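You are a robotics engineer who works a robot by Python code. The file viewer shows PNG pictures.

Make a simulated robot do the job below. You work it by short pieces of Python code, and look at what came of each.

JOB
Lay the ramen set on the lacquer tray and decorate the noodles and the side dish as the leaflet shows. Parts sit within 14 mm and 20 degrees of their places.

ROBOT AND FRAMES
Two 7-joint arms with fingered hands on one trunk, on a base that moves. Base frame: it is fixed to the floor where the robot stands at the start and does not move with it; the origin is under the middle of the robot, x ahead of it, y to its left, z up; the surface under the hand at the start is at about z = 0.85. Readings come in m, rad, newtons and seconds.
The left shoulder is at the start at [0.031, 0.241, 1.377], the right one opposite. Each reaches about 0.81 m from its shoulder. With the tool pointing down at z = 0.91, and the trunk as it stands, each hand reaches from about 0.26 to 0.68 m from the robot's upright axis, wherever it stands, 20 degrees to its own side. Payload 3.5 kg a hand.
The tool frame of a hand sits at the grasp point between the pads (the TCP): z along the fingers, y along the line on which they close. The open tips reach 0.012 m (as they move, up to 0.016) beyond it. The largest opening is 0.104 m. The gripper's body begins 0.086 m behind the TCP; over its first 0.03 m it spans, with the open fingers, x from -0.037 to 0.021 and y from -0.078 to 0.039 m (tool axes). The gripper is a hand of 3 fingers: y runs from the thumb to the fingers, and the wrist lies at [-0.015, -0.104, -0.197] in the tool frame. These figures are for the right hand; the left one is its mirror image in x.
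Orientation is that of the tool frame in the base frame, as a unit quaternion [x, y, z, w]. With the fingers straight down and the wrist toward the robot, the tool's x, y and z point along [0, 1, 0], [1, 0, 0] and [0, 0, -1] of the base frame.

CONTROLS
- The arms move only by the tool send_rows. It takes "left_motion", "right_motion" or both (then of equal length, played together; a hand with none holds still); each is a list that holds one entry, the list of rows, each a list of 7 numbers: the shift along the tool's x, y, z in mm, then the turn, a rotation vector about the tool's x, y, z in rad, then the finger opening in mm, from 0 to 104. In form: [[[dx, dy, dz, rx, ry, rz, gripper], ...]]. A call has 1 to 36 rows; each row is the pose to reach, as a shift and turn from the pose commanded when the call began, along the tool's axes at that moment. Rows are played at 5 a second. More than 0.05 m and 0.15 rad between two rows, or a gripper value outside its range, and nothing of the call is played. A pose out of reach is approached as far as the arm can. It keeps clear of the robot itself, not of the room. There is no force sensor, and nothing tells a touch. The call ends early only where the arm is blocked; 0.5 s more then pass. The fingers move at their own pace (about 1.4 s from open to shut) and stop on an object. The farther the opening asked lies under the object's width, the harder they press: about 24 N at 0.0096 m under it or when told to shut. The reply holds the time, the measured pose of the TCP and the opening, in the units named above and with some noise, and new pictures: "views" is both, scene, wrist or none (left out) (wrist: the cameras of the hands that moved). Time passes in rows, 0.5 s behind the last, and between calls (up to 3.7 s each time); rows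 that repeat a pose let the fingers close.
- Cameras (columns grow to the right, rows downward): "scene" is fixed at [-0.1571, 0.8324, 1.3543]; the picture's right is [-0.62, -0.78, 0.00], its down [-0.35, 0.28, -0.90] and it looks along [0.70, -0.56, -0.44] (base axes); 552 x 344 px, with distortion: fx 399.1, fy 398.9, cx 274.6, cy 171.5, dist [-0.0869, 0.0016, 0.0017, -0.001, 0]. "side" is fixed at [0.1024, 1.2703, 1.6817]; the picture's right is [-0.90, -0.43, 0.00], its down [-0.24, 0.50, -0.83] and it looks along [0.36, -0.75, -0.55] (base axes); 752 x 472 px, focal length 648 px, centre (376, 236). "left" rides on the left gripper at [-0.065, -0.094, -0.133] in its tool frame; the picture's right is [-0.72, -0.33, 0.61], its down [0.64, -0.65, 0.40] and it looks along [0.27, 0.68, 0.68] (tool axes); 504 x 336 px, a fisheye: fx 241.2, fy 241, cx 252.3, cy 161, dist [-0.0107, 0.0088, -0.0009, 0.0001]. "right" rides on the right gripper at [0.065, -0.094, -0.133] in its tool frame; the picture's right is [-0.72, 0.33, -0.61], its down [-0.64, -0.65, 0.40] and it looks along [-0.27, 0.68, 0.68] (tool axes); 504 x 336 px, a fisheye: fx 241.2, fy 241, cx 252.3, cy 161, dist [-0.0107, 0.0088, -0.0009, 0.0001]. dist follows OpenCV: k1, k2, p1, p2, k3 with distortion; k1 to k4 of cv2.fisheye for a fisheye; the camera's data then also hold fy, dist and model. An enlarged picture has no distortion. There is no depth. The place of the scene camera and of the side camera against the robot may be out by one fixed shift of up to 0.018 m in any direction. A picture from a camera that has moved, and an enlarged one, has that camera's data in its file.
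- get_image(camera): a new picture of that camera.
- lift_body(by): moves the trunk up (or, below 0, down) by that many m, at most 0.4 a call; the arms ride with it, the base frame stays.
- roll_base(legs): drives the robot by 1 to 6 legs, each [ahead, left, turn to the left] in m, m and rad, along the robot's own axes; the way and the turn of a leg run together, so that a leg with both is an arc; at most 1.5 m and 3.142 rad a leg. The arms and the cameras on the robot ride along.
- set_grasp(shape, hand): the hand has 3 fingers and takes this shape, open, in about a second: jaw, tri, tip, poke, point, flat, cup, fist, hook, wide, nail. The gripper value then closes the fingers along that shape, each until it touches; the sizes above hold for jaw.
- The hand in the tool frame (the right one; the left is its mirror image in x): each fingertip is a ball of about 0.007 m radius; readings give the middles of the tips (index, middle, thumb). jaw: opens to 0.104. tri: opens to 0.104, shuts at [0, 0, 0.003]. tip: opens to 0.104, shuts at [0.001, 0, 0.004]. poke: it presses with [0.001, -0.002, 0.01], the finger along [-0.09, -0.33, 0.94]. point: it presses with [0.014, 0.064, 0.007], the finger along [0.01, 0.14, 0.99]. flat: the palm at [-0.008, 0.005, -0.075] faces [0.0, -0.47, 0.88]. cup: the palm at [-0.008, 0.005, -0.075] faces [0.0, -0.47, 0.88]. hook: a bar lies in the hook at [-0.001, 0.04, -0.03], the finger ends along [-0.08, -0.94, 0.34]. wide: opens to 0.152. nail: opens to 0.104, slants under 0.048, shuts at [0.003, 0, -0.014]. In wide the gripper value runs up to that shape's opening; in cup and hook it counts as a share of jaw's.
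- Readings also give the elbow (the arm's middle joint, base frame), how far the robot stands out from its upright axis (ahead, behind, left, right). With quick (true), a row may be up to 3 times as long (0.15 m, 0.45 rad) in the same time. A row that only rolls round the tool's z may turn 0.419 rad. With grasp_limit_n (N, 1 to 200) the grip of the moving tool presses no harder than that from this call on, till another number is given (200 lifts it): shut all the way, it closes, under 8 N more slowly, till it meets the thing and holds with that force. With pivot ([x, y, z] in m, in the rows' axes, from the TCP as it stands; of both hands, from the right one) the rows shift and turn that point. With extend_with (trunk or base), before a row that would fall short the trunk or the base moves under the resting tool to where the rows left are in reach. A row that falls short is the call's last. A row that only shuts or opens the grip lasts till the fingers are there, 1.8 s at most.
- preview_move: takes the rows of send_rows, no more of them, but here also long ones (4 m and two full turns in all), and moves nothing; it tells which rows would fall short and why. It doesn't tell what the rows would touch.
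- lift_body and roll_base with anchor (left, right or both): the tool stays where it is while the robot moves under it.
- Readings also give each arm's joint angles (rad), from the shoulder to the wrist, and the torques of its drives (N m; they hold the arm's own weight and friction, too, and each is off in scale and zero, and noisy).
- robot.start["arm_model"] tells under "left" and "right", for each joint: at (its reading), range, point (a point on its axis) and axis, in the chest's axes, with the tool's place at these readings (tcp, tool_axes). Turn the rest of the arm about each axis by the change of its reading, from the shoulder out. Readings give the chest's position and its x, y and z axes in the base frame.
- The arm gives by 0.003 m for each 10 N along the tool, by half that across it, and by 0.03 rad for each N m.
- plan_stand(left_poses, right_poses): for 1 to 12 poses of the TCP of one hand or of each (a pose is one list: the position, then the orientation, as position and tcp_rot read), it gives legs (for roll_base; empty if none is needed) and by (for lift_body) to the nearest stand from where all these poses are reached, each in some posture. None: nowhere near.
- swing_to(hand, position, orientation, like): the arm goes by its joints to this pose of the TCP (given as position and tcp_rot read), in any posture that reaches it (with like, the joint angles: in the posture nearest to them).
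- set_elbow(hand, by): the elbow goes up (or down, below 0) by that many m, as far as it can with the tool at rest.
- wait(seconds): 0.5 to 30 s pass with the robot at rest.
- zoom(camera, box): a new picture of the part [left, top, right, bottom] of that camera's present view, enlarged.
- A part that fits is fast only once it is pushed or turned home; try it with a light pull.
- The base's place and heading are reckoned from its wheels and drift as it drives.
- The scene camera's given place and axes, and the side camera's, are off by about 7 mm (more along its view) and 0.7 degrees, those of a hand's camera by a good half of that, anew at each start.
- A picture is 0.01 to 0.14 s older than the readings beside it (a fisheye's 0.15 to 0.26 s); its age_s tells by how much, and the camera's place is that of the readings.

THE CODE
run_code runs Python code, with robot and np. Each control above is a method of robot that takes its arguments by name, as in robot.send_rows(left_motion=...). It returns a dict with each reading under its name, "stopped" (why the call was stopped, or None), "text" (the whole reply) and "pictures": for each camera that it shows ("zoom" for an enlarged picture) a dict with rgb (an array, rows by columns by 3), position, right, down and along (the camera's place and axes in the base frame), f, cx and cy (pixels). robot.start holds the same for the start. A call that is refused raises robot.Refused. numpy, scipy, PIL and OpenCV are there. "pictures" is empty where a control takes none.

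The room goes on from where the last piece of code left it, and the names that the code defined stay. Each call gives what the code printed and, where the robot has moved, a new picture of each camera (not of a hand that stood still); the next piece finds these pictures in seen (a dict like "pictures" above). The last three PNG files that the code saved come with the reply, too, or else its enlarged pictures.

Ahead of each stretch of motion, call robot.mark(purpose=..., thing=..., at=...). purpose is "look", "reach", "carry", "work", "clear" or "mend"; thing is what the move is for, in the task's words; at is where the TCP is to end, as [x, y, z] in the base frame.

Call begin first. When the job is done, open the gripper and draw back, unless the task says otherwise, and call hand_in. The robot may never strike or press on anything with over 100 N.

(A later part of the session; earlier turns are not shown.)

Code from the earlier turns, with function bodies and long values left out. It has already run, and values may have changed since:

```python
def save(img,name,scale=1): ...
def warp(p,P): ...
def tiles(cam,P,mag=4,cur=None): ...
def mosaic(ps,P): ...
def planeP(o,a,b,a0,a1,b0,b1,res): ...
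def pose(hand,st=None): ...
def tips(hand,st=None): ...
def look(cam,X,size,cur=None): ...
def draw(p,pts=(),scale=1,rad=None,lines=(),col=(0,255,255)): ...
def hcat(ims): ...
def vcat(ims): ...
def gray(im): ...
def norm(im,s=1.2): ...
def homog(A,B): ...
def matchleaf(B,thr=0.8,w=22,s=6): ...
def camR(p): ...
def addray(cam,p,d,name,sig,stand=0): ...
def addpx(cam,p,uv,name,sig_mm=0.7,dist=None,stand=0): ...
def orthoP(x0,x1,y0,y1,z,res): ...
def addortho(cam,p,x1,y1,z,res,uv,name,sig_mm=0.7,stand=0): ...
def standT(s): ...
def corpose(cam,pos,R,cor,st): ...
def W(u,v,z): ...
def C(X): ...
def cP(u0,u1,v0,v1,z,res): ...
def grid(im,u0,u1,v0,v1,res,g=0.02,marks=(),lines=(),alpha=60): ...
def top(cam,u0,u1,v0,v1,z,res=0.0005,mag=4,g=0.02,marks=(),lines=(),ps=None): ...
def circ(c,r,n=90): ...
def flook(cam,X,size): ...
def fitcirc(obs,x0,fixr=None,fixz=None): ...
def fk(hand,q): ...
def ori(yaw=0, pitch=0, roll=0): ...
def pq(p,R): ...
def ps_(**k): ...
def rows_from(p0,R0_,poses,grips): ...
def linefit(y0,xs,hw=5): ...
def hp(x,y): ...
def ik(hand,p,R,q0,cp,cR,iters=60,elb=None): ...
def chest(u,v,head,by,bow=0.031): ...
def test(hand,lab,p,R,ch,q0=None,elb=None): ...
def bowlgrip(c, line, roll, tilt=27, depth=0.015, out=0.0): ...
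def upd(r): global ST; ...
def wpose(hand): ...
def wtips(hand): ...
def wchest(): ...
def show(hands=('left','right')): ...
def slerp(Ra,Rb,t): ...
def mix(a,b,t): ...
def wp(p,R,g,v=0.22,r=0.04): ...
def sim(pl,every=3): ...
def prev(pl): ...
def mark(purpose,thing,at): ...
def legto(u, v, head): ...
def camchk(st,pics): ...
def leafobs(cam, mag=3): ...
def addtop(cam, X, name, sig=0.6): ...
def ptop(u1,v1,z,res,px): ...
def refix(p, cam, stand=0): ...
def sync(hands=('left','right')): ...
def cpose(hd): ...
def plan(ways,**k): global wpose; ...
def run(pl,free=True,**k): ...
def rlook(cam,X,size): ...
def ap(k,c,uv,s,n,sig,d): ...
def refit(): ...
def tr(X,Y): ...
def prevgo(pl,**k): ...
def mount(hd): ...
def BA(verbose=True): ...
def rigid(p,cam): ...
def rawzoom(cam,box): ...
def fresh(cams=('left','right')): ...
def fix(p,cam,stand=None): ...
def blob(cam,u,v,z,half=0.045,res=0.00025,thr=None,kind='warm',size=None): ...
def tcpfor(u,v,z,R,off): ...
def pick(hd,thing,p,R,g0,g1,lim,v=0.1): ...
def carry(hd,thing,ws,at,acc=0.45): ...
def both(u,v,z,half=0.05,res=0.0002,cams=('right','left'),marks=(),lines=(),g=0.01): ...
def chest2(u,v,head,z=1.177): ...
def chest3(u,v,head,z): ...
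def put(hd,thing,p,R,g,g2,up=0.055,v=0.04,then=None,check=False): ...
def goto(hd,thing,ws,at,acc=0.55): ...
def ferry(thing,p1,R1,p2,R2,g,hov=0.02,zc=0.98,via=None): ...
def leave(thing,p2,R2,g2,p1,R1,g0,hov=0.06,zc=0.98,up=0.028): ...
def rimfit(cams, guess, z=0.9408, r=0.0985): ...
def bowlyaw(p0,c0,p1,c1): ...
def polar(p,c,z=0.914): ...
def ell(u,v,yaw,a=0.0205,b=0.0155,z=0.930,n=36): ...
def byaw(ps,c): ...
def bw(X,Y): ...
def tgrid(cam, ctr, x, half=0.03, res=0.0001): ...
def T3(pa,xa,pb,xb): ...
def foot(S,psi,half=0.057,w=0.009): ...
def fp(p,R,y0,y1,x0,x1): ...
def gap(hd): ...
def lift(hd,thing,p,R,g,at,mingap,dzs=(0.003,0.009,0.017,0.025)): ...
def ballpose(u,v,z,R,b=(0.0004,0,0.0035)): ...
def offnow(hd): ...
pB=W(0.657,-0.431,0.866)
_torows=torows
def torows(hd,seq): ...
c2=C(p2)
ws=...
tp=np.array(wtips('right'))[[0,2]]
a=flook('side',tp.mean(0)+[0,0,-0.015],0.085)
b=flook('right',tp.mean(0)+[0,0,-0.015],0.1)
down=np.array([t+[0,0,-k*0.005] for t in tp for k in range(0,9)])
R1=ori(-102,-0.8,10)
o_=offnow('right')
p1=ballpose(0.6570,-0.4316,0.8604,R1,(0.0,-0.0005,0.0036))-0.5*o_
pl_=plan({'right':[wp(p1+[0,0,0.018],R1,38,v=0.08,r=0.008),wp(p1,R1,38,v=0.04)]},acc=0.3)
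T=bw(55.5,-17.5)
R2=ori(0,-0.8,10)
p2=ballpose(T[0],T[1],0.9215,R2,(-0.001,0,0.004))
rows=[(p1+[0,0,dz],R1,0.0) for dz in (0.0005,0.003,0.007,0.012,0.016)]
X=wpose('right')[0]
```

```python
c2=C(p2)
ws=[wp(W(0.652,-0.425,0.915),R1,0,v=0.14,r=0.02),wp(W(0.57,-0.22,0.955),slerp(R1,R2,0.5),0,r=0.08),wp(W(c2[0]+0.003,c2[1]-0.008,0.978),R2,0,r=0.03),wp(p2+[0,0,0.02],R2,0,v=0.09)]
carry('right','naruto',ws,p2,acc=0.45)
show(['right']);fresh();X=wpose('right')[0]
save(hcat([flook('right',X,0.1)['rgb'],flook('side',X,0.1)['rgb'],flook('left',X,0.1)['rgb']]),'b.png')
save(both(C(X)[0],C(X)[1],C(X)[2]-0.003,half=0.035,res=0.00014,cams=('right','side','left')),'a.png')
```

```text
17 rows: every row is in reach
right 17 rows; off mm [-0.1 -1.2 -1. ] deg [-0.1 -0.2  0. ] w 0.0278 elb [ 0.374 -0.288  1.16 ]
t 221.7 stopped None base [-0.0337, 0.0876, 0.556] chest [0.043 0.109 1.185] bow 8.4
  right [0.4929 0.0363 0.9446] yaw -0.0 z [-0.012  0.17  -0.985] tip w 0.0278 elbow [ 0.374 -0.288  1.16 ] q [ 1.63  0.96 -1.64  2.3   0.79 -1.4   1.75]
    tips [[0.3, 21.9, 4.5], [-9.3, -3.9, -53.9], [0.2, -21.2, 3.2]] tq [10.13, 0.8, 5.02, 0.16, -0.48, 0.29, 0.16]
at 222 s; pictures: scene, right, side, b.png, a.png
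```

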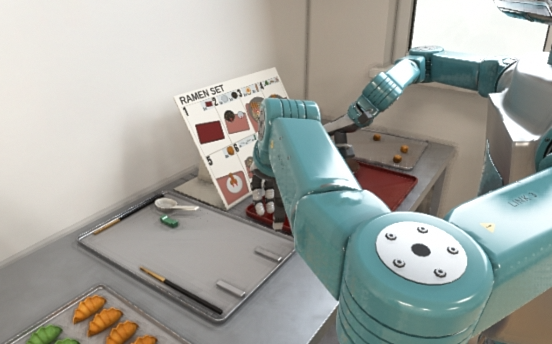

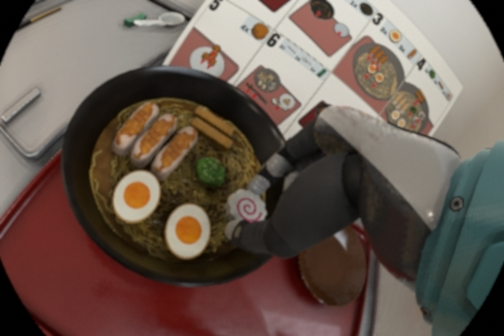

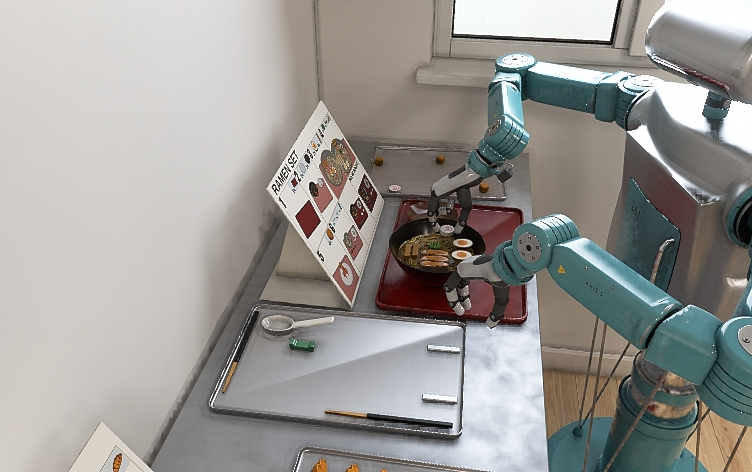

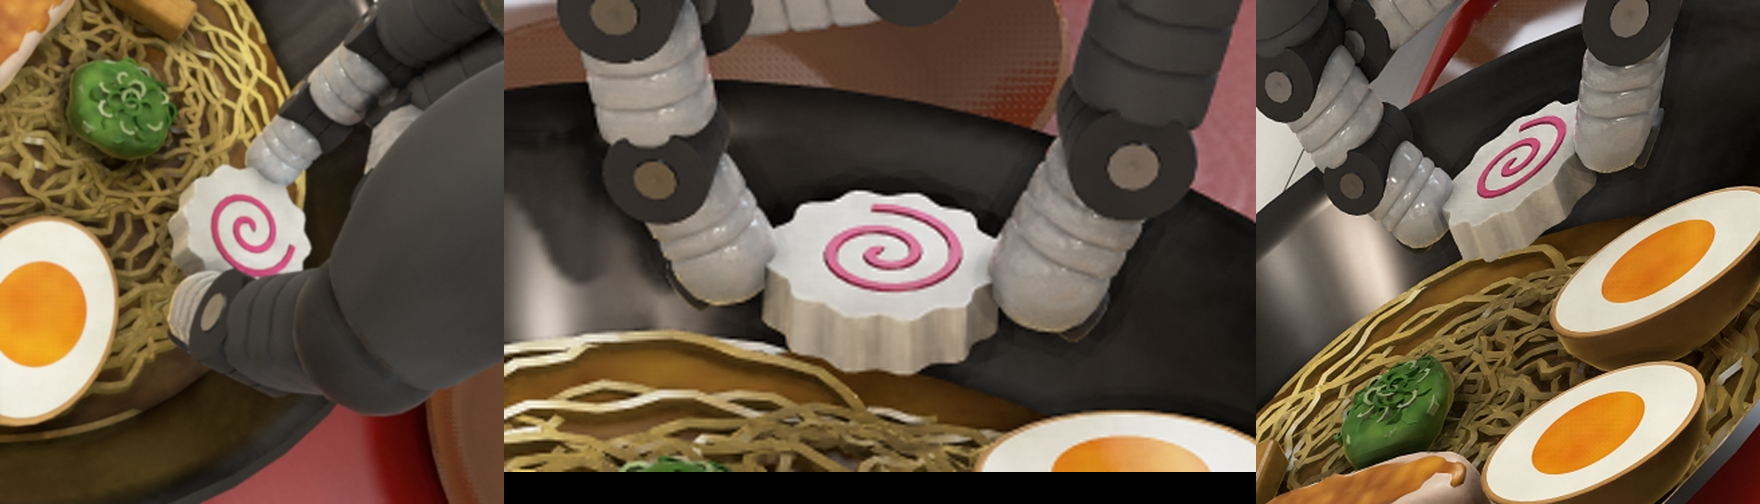

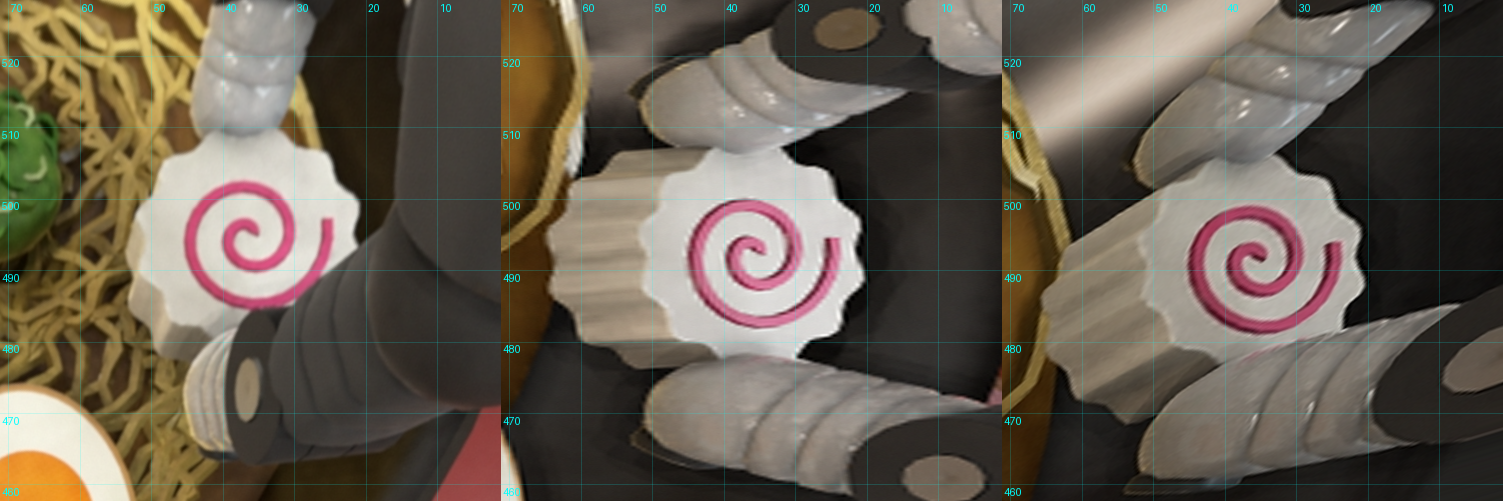

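```python
R2=ori(3,-0.8,10);p2=p2+W(-0.0005,0.0005,-0.0006)
put('right','naruto',p2,R2,0,35);show(['right']);fresh()
X=wpose('right')[0]
save(hcat([flook('right',X,0.1)['rgb'],flook('side',X,0.1)['rgb'],flook('left',X,0.1)['rgb']]),'b.png')
```

```text
right 5 rows; off mm [ 1.1 -0.2 -0.6] deg [ 0.  -0.2  0.3] w 0.0353 elb [ 0.37  -0.292  1.159]
   tips [[0.4, 24.8, 3.7], [-9.3, -3.9, -53.9], [-0.2, -24.9, 3.2]]
t 223.6 stopped None base [-0.0337, 0.0876, 0.556] chest [0.043 0.109 1.186] bow 8.3
  right [0.4936 0.0377 0.9244] yaw 2.7 z [-0.023  0.169 -0.985] tip w 0.0353 elbow [ 0.37  -0.292  1.159] q [ 1.6   0.96 -1.69  2.28  0.73 -1.32  1.72]
    tips [[0.4, 24.8, 3.7], [-9.3, -3.9, -53.9], [-0.2, -24.9, 3.2]] tq [8.87, 0.24, 4.33, 0.3, -0.36, 0.2, 0.17]
at 224 s; pictures: scene, right, side, b.png
```

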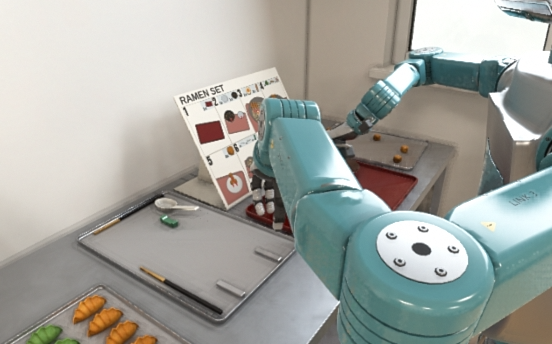

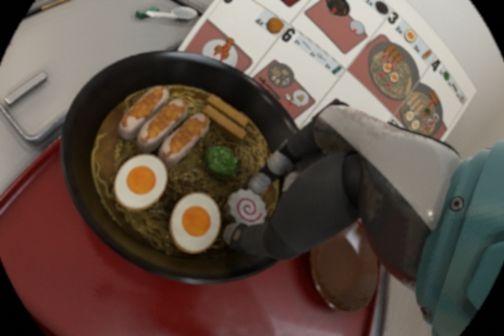

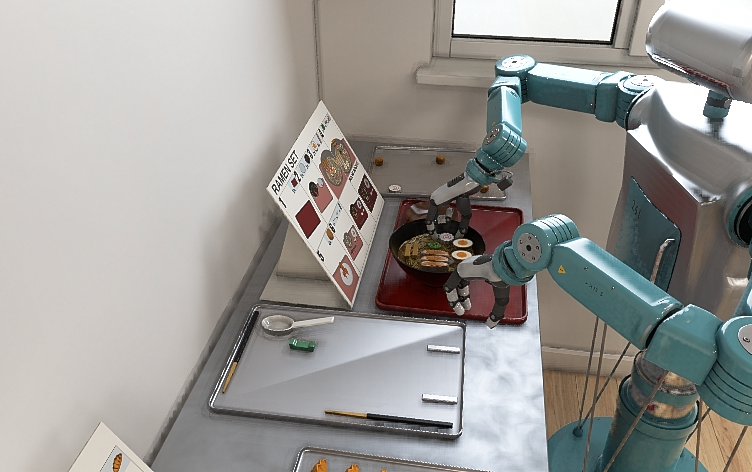

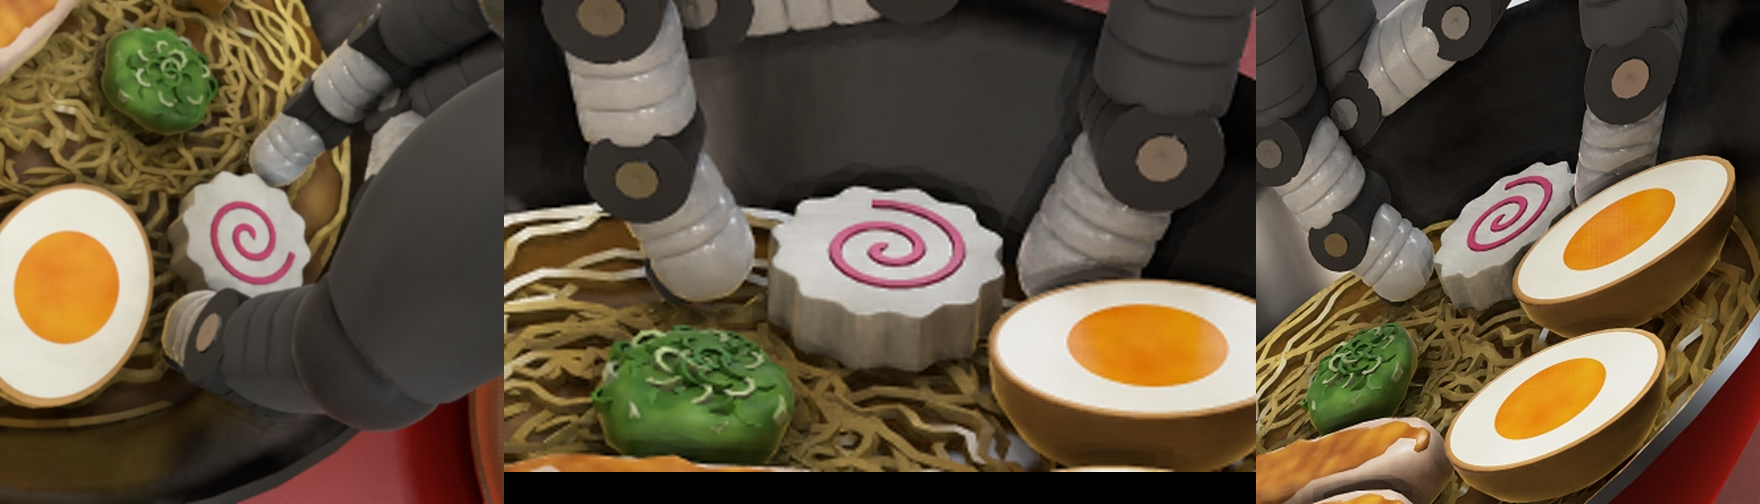

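```python
R1=ori(-10,-0.8,0);p1=W(0.6445,-0.2565,0.865)
leave('naruto',p2,R2,35,p1,R1,39,hov=0.04);show(['right']);fresh()
save(both(0.6445,-0.2565,0.863,half=0.035,res=0.00013,cams=('right','side')),'a.png')
tp=np.array(wtips('right'))[[0,2]];print(np.round(C(tp),4))
a=flook('side',tp.mean(0)+[0,0,-0.015],0.085);b=flook('right',tp.mean(0)+[0,0,-0.015],0.1)
down=np.array([t+[0,0,-k*0.005] for t in tp for k in range(0,9)])
save(hcat([draw(a,down,1),draw(b,down,1)]),'b.png')
save(both(0.5185,0.055,0.921,half=0.06,res=0.0002,cams=('left','side')),'c.png')
ps=flook('side',W(0.505,0.09,0.93),0.27);print(rimfit([ps],[0.508,0.093]))
```

```text
12 rows: every row is in reach
right 12 rows; off mm [ 0.2 -0.9  2.3] deg [-0.1 -0.1 -0.2] w 0.0388 elb [ 0.298 -0.37   1.171]
   q [ 1.63  1.33 -1.7   1.61  1.03 -0.91  0.94] tips [[0.3, 26.1, 3.4], [-8.9, -4.1, -47.7], [0.2, -26.7, 2.4]]
t 226.4 stopped None base [-0.0337, 0.0876, 0.554] chest [0.043 0.109 1.182] bow 8.5
  right [ 0.6447 -0.2574  0.9073] yaw -9.8 z [-0.012 -0.    -1.   ] tip w 0.0388 elbow [ 0.298 -0.37   1.171] q [ 1.63  1.33 -1.7   1.61  1.03 -0.91  0.94]
    tips [[0.3, 26.1, 3.4], [-8.9, -4.1, -47.7], [0.2, -26.7, 2.4]] tq [8.43, 1.51, 5.35, -0.23, -0.36, 0.51, 0.22]
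[[ 0.6704 -0.2615  0.9036]
 [ 0.6184 -0.2527  0.9052]]
(array([0.50887242, 0.09313977]), 44, np.float64(0.25))
at 226 s; pictures: scene, right, side, a.png, b.png, c.png
```

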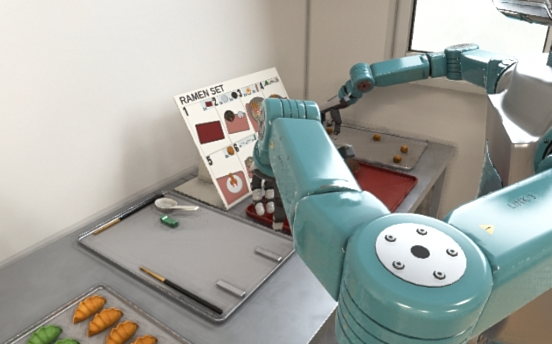

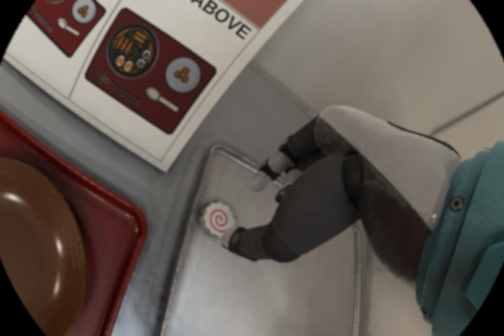

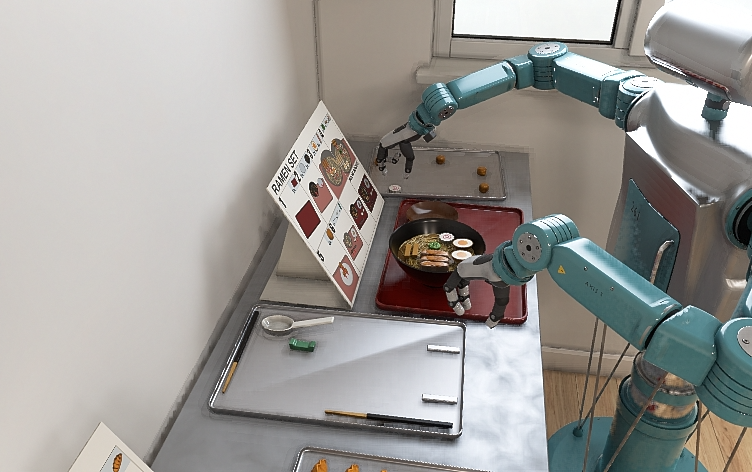

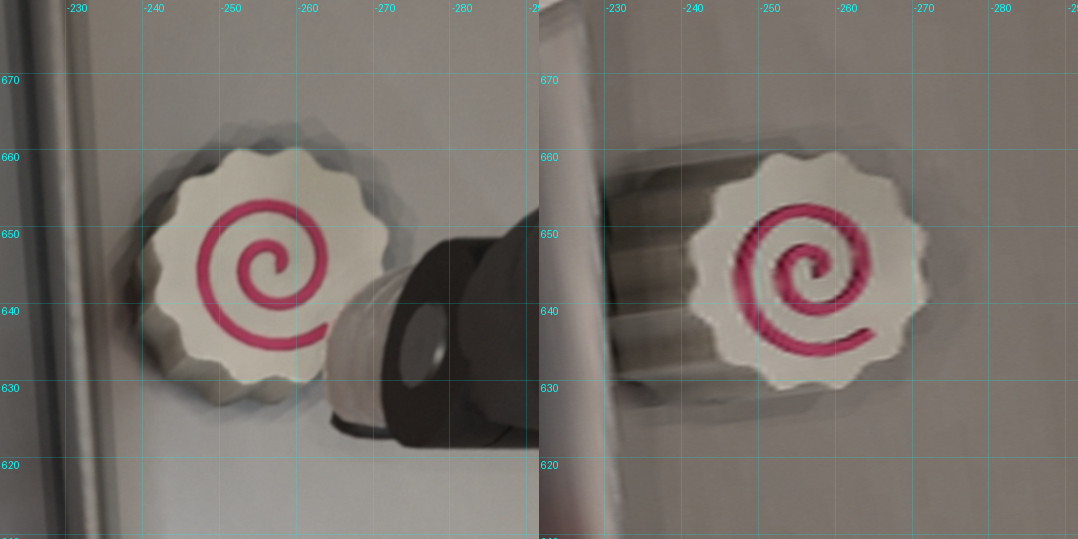

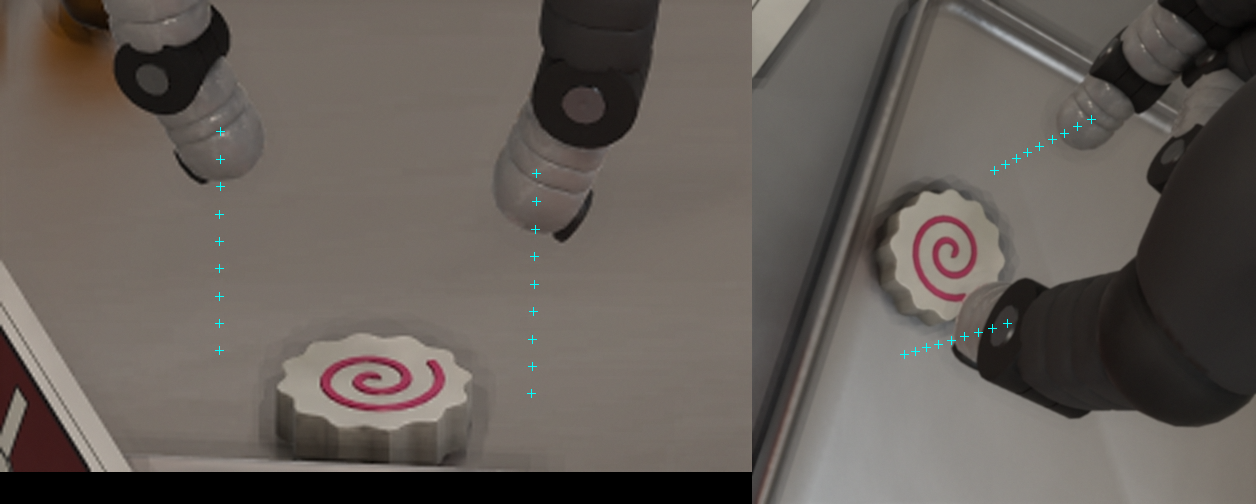

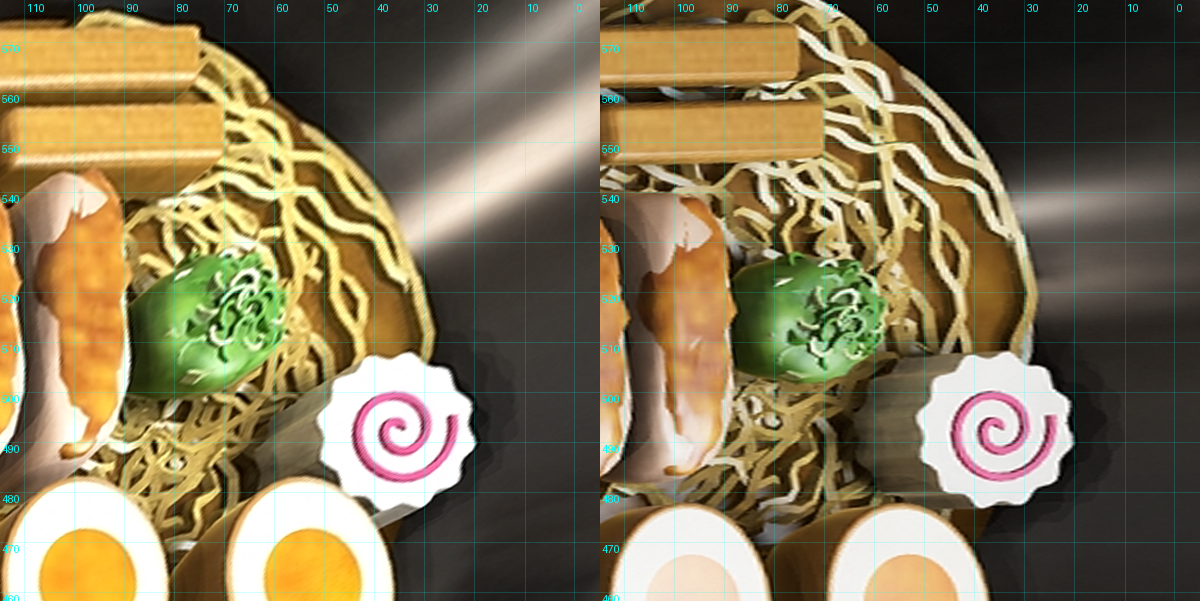

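```python
R1=ori(-8,-0.8,0)
p1=ballpose(0.6447,-0.2567,0.8606,R1,(0.0002,-0.0003,0.0034))
mark('reach','naruto',p1)
pl_=plan({'right':[wp(p1+[0,0,0.018],R1,37,v=0.08,r=0.008),wp(p1,R1,37,v=0.04)]},acc=0.3);pl_['right']+=[(p1,R1,0.0)]
r=run(pl_,free=False,grasp_limit_n=8);show(['right']);print(np.round(C(np.array(wtips('right'))),4))
fresh(['right']);X=wpose('right')[0];im0=hcat([flook('right',X,0.085)['rgb'],flook('side',X,0.085)['rgb']])
T=bw(54,19.5);R2=ori(54,-0.8,0);p2=ballpose(T[0],T[1],0.9210,R2,(0,0,0.004))
if 41<gap('right')<46.5:
    mark('carry','naruto',p2)
    rows=[(p1+[0,0,dz],R1,0.0) for dz in (0.0005,0.003,0.007,0.012,0.016)]
    r=run({'right':rows},free=False,grasp_limit_n=3);show(['right']);fresh(['right'])
X=wpose('right')[0]
save(vcat([im0,hcat([flook('right',X,0.085)['rgb'],flook('side',X,0.085)['rgb']])]),'b.png')
```

```text
right 6 rows; off mm [2.3 0.9 2.5] deg [-0.6 -0.1  0.1] w 0.024 elb [ 0.297 -0.361  1.156]
t 228.5 stopped None base [-0.0337, 0.0876, 0.556] chest [0.042 0.109 1.182] bow 8.5
  right [ 0.6473 -0.2561  0.8665] yaw -8.1 z [-0.003 -0.002 -1.   ] tip w 0.024 elbow [ 0.297 -0.361  1.156] q [ 1.53  1.3  -1.72  1.56  0.98 -0.79  0.97]
    tips [[-0.8, 23.7, 4.8], [-8.9, -4.1, -47.7], [-0.3, -21.6, 3.3]] tq [6.06, 1.76, 3.0, -0.28, 0.16, -0.26, 0.1]
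[[ 0.6706 -0.2602  0.8616]
 [ 0.6421 -0.2642  0.9142]
 [ 0.6258 -0.2533  0.8633]]
right 5 rows; off mm [ 0.7  0.7 -1.3] deg [ 0.  -0.1 -0. ] w 0.028 elb [ 0.301 -0.364  1.162]
t 230.0 stopped None base [-0.0337, 0.0876, 0.556] chest [0.044 0.109 1.184] bow 8.4
  right [ 0.6458 -0.2562  0.8787] yaw -8.0 z [-0.014  0.    -1.   ] tip w 0.028 elbow [ 0.301 -0.364  1.162] q [ 1.59  1.31 -1.76  1.57  1.02 -0.82  0.94]
    tips [[-0.3, 22.4, 4.3], [-9.0, -3.5, -53.6], [-0.3, -21.6, 3.3]] tq [8.92, 1.22, 5.51, -0.83, -0.29, 0.51, 0.14]
at 230 s; pictures: scene, right, side, b.png
```

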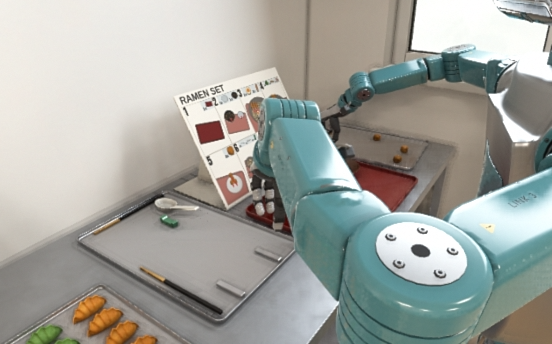

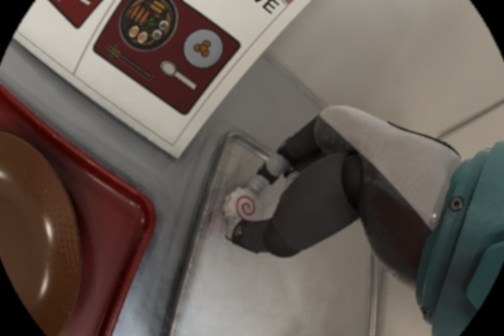

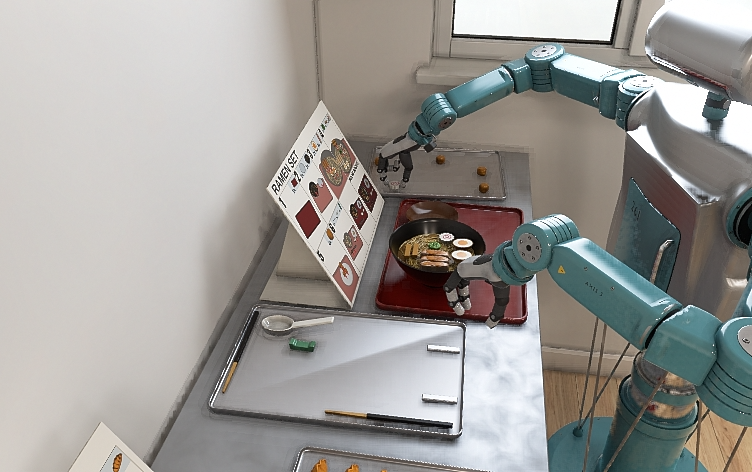

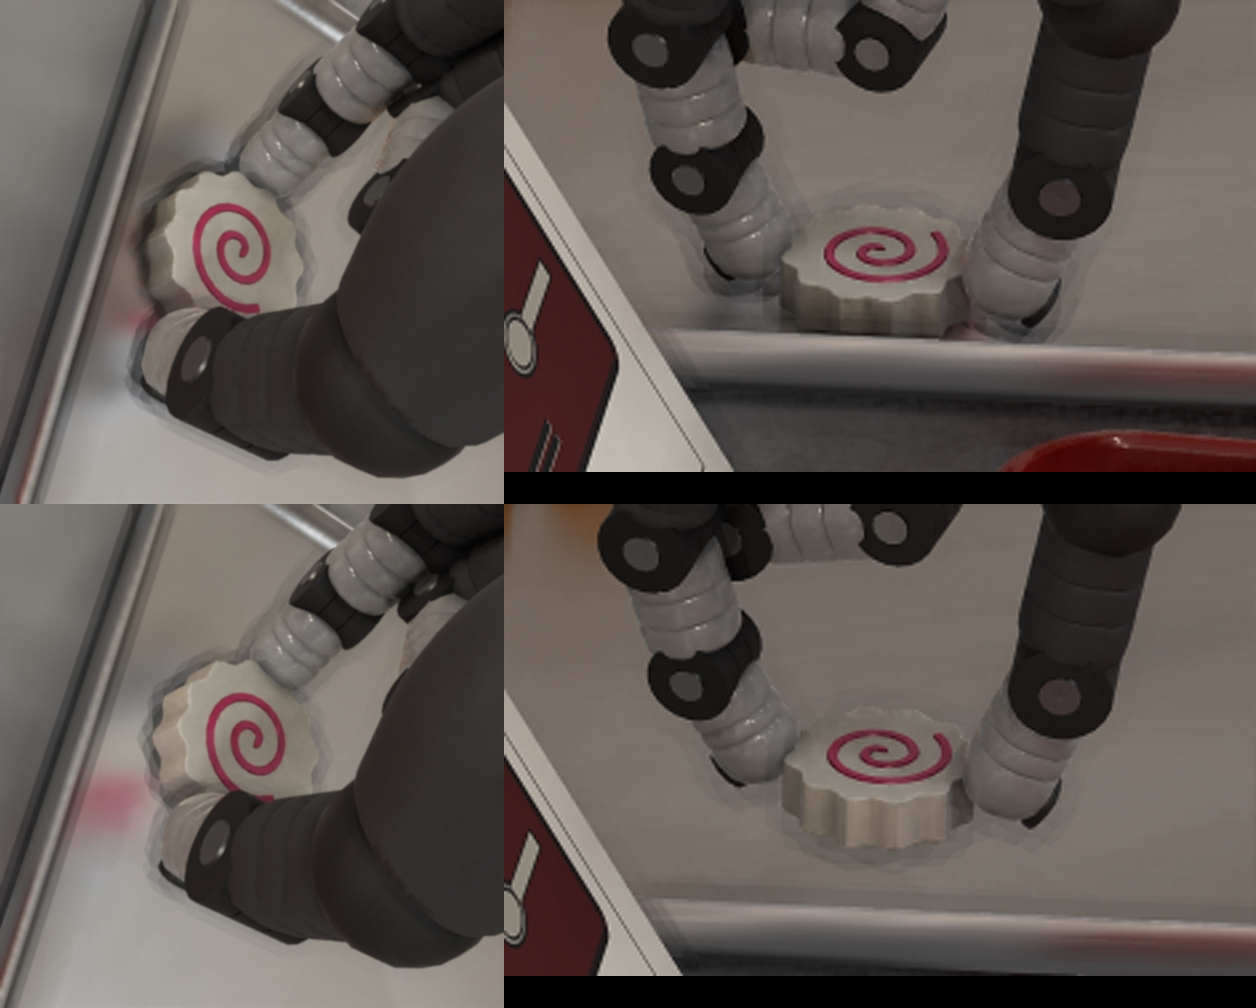

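```python
R2=ori(52,-0.8,0);p2=ballpose(T[0],T[1],0.9210,R2,(0,0,0.004));c2=C(p2)
ws=[wp(W(0.642,-0.254,0.915),R1,0,v=0.14,r=0.02),wp(W(0.585,-0.13,0.965),slerp(R1,R2,0.5),0,r=0.08),wp(W(c2[0]+0.003,c2[1]-0.008,0.978),R2,0,r=0.03),wp(p2+[0,0,0.02],R2,0,v=0.09)]
carry('right','naruto',ws,p2,acc=0.45)
show(['right']);fresh();X=wpose('right')[0]
save(hcat([flook('right',X,0.1)['rgb'],flook('side',X,0.1)['rgb'],flook('left',X,0.1)['rgb']]),'b.png')
save(both(C(X)[0],C(X)[1],C(X)[2]-0.003,half=0.035,res=0.00014,cams=('right','side','left')),'a.png')
```

```text
12 rows: every row is in reach
right 12 rows; off mm [ 1.5 -0.1 -0.4] deg [0.2 0.2 0.1] w 0.0288 elb [ 0.364 -0.304  1.172]
t 232.9 stopped None base [-0.0337, 0.0875, 0.554] chest [0.044 0.109 1.185] bow 8.4
  right [0.5314 0.0399 0.9446] yaw 51.9 z [-0.013 -0.011 -1.   ] tip w 0.0288 elbow [ 0.364 -0.304  1.172] q [ 1.68  1.01 -1.65  1.99  1.25 -0.89  0.44]
    tips [[-0.3, 22.4, 4.3], [-9.0, -3.5, -53.6], [1.3, -21.3, 3.4]] tq [10.31, 0.59, 5.79, -0.1, -0.2, 0.76, 0.22]
at 233 s; pictures: scene, right, side, b.png, a.png
```

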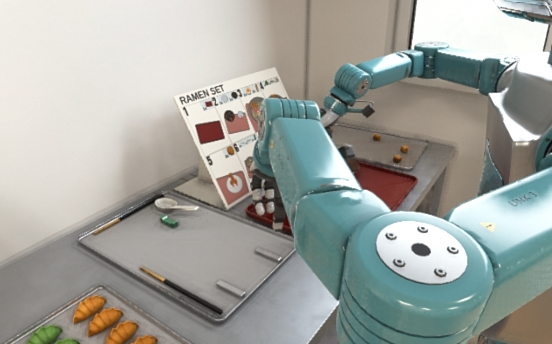

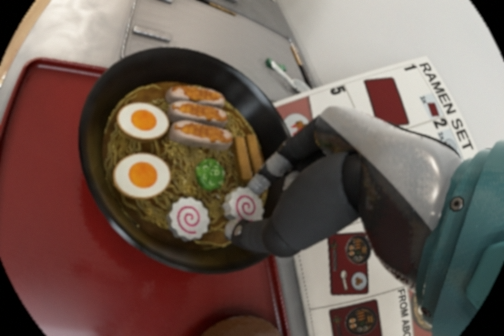

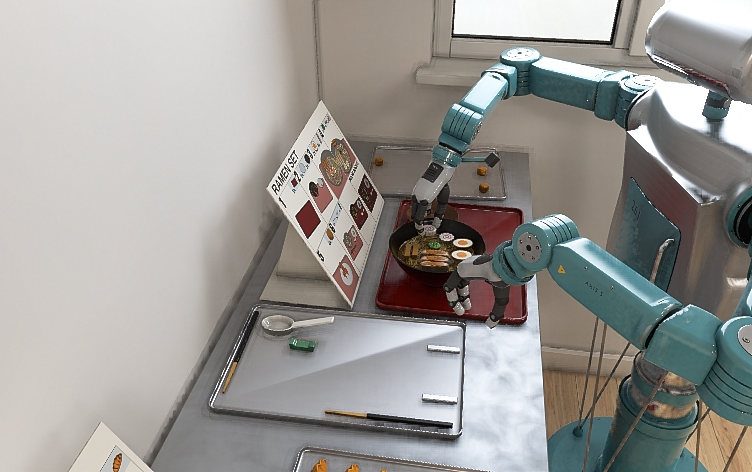

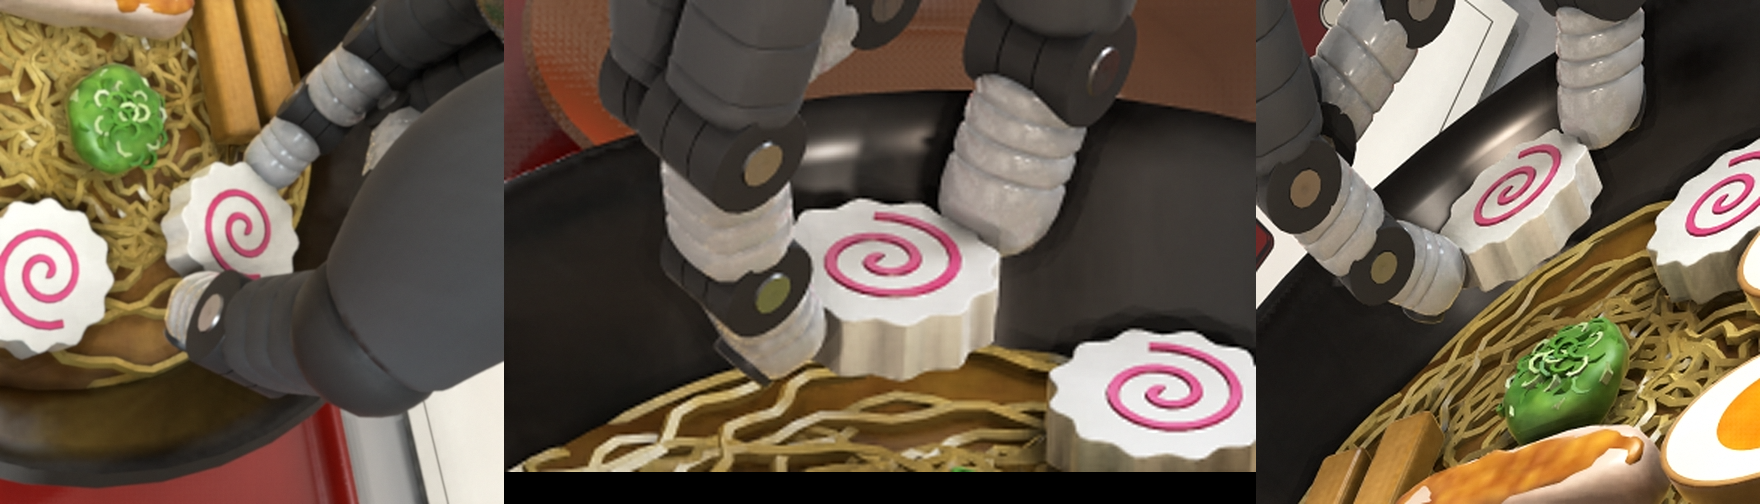

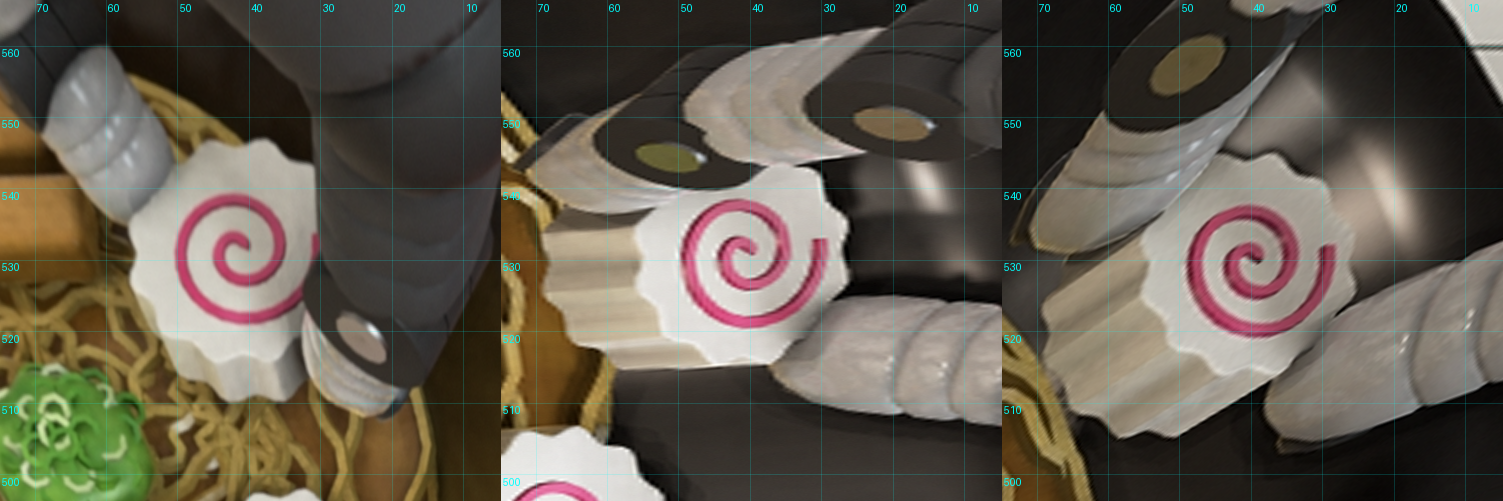

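```python
p2=p2+W(0,-0.0008,-0.0003)
put('right','naruto',p2,R2,0,34);show(['right']);fresh()
X=wpose('right')[0]
save(hcat([flook('right',X,0.1)['rgb'],flook('side',X,0.1)['rgb'],flook('left',X,0.1)['rgb']]),'b.png')
ks=[(0.418,-0.290),(0.426,-0.382),(0.541,-0.433),(0.706,-0.39)]
save(vcat([hcat([flook('side',W(k[0],k[1],0.866),0.04)['rgb'][86:386,226:526] for k in ks]),flook('side',W(0.535,-0.114,0.87),0.16)['rgb']]) if False else hcat([flook('side',W(k[0],k[1],0.866),0.04)['rgb'][86:386,226:526] for k in ks]),'a.png')
```

```text
right 5 rows; off mm [-0.4  0.7  0.1] deg [0.  0.1 0.1] w 0.0345 elb [ 0.365 -0.305  1.164]
   tips [[0.0, 23.2, 3.0], [-9.0, -3.5, -53.6], [0.4, -23.0, 3.0]]
t 235.0 stopped None base [-0.0337, 0.0876, 0.556] chest [0.043 0.109 1.185] bow 8.3
  right [0.5295 0.0398 0.9248] yaw 51.9 z [-0.01  -0.011 -1.   ] tip w 0.0345 elbow [ 0.365 -0.305  1.164] q [ 1.63  1.01 -1.66  1.98  1.2  -0.85  0.46]
    tips [[0.0, 23.2, 3.0], [-9.0, -3.5, -53.6], [0.4, -23.0, 3.0]] tq [9.8, 0.15, 5.09, -0.2, -0.04, 0.53, 0.14]
at 235 s; pictures: scene, right, side, b.png, a.png
```

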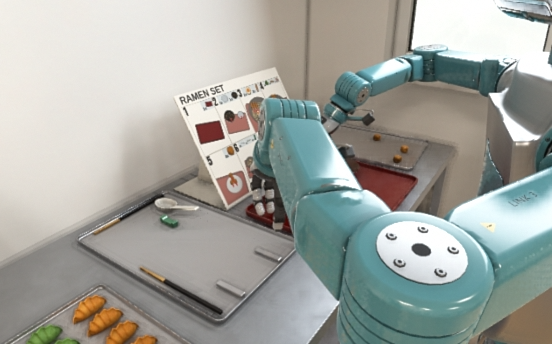

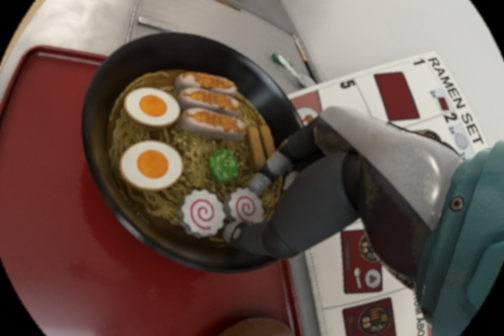

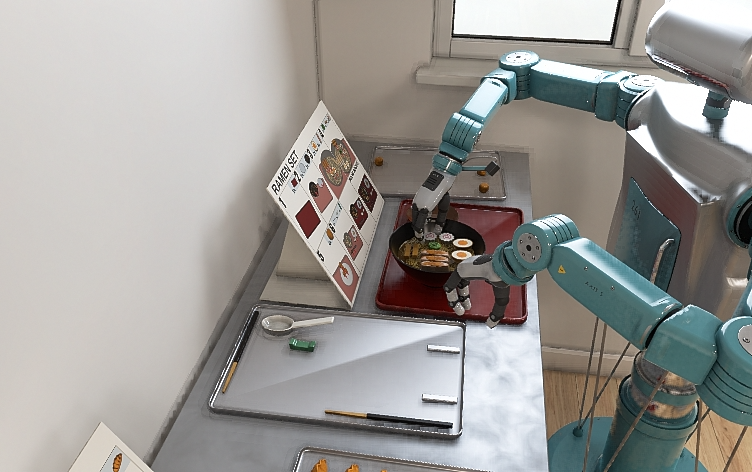

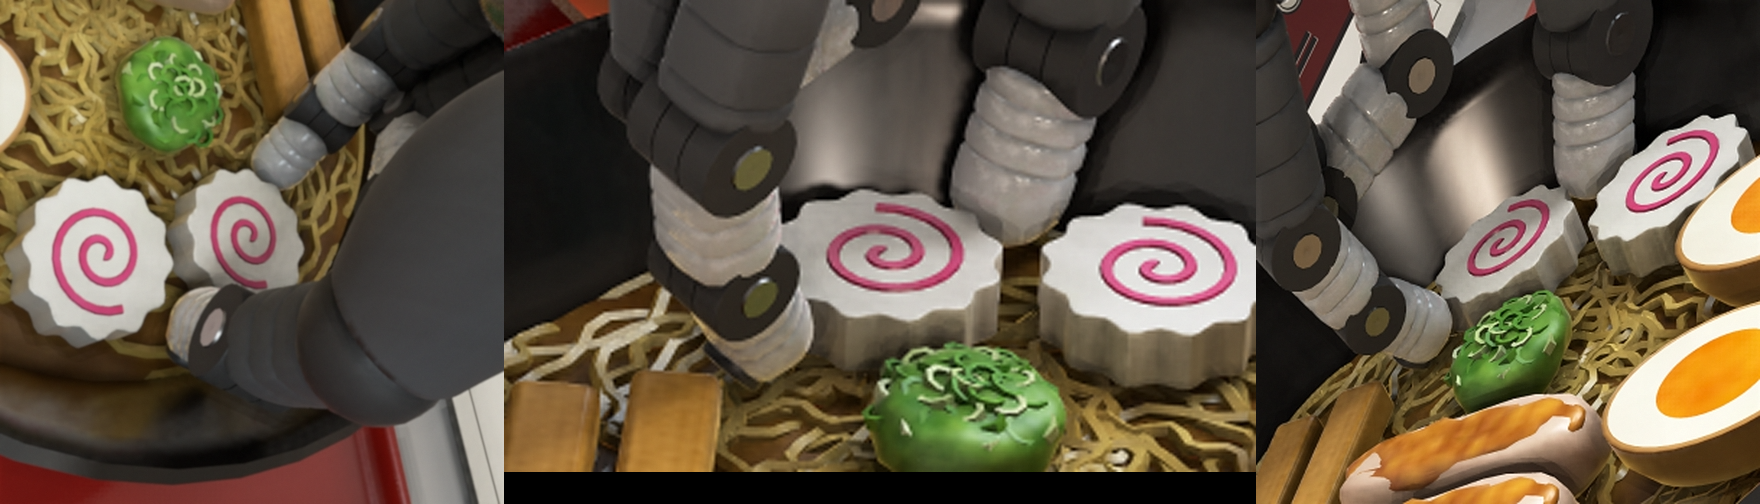

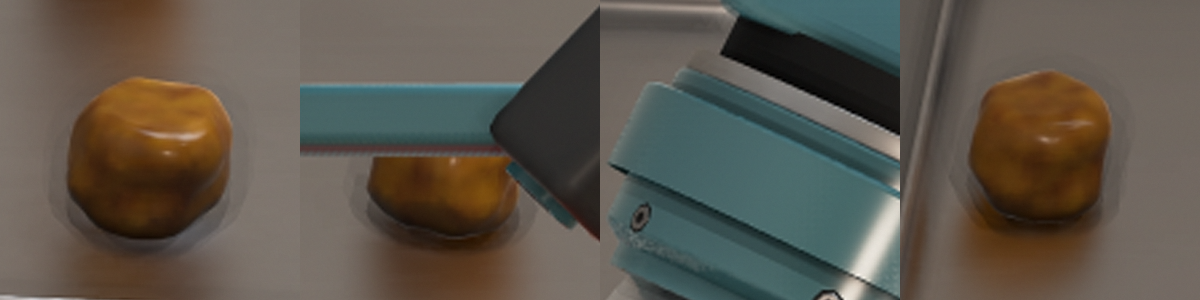

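```python
R1=ori(0,0,0);p1=W(0.418,-0.290,0.869)
leave('karaage',p2,R2,34,p1,R1,39,hov=0.05);show(['right']);fresh()
save(hcat([both(0.418,-0.29,0.868,half=0.03,res=0.00013,cams=('right','side')),flook('side',W(0.418,-0.29,0.866),0.04)['rgb'][6:466,176:576]]),'a.png')
save(both(0.5347,-0.114,0.878,half=0.075,res=0.00025,cams=('right','side')),'b.png')
save(both(0.5085,0.09,0.921,half=0.095,res=0.0003,cams=('left','side')),'c.png')
ps=flook('side',W(0.505,0.09,0.93),0.27);print(rimfit([ps],[0.508,0.093]))
```

```text
12 rows: every row is in reach
right 12 rows; off mm [ 1.4 -0.4 -0.4] deg [-0.1  0.2 -0.1] w 0.0364 elb [ 0.064 -0.413  1.174]
   q [ 1.69  2.13 -1.82  2.36  0.98 -0.83  0.7 ] tips [[0.2, 25.9, 4.0], [-8.8, -3.1, -47.1], [-0.5, -27.1, 3.0]]
t 237.8 stopped None base [-0.0337, 0.0876, 0.556] chest [0.043 0.11  1.183] bow 8.4
  right [ 0.4194 -0.2904  0.9186] yaw 0.1 z [ 0.002  0.004 -1.   ] tip w 0.0364 elbow [ 0.064 -0.413  1.174] q [ 1.69  2.13 -1.82  2.36  0.98 -0.83  0.7 ]
    tips [[0.2, 25.9, 4.0], [-8.8, -3.1, -47.1], [-0.5, -27.1, 3.0]] tq [-0.64, -0.24, 5.05, 0.32, -0.14, 0.5, 0.16]
(array([0.50881418, 0.09314615]), 45, np.float64(0.25))
at 238 s; pictures: scene, right, side, a.png, b.png, c.png
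```

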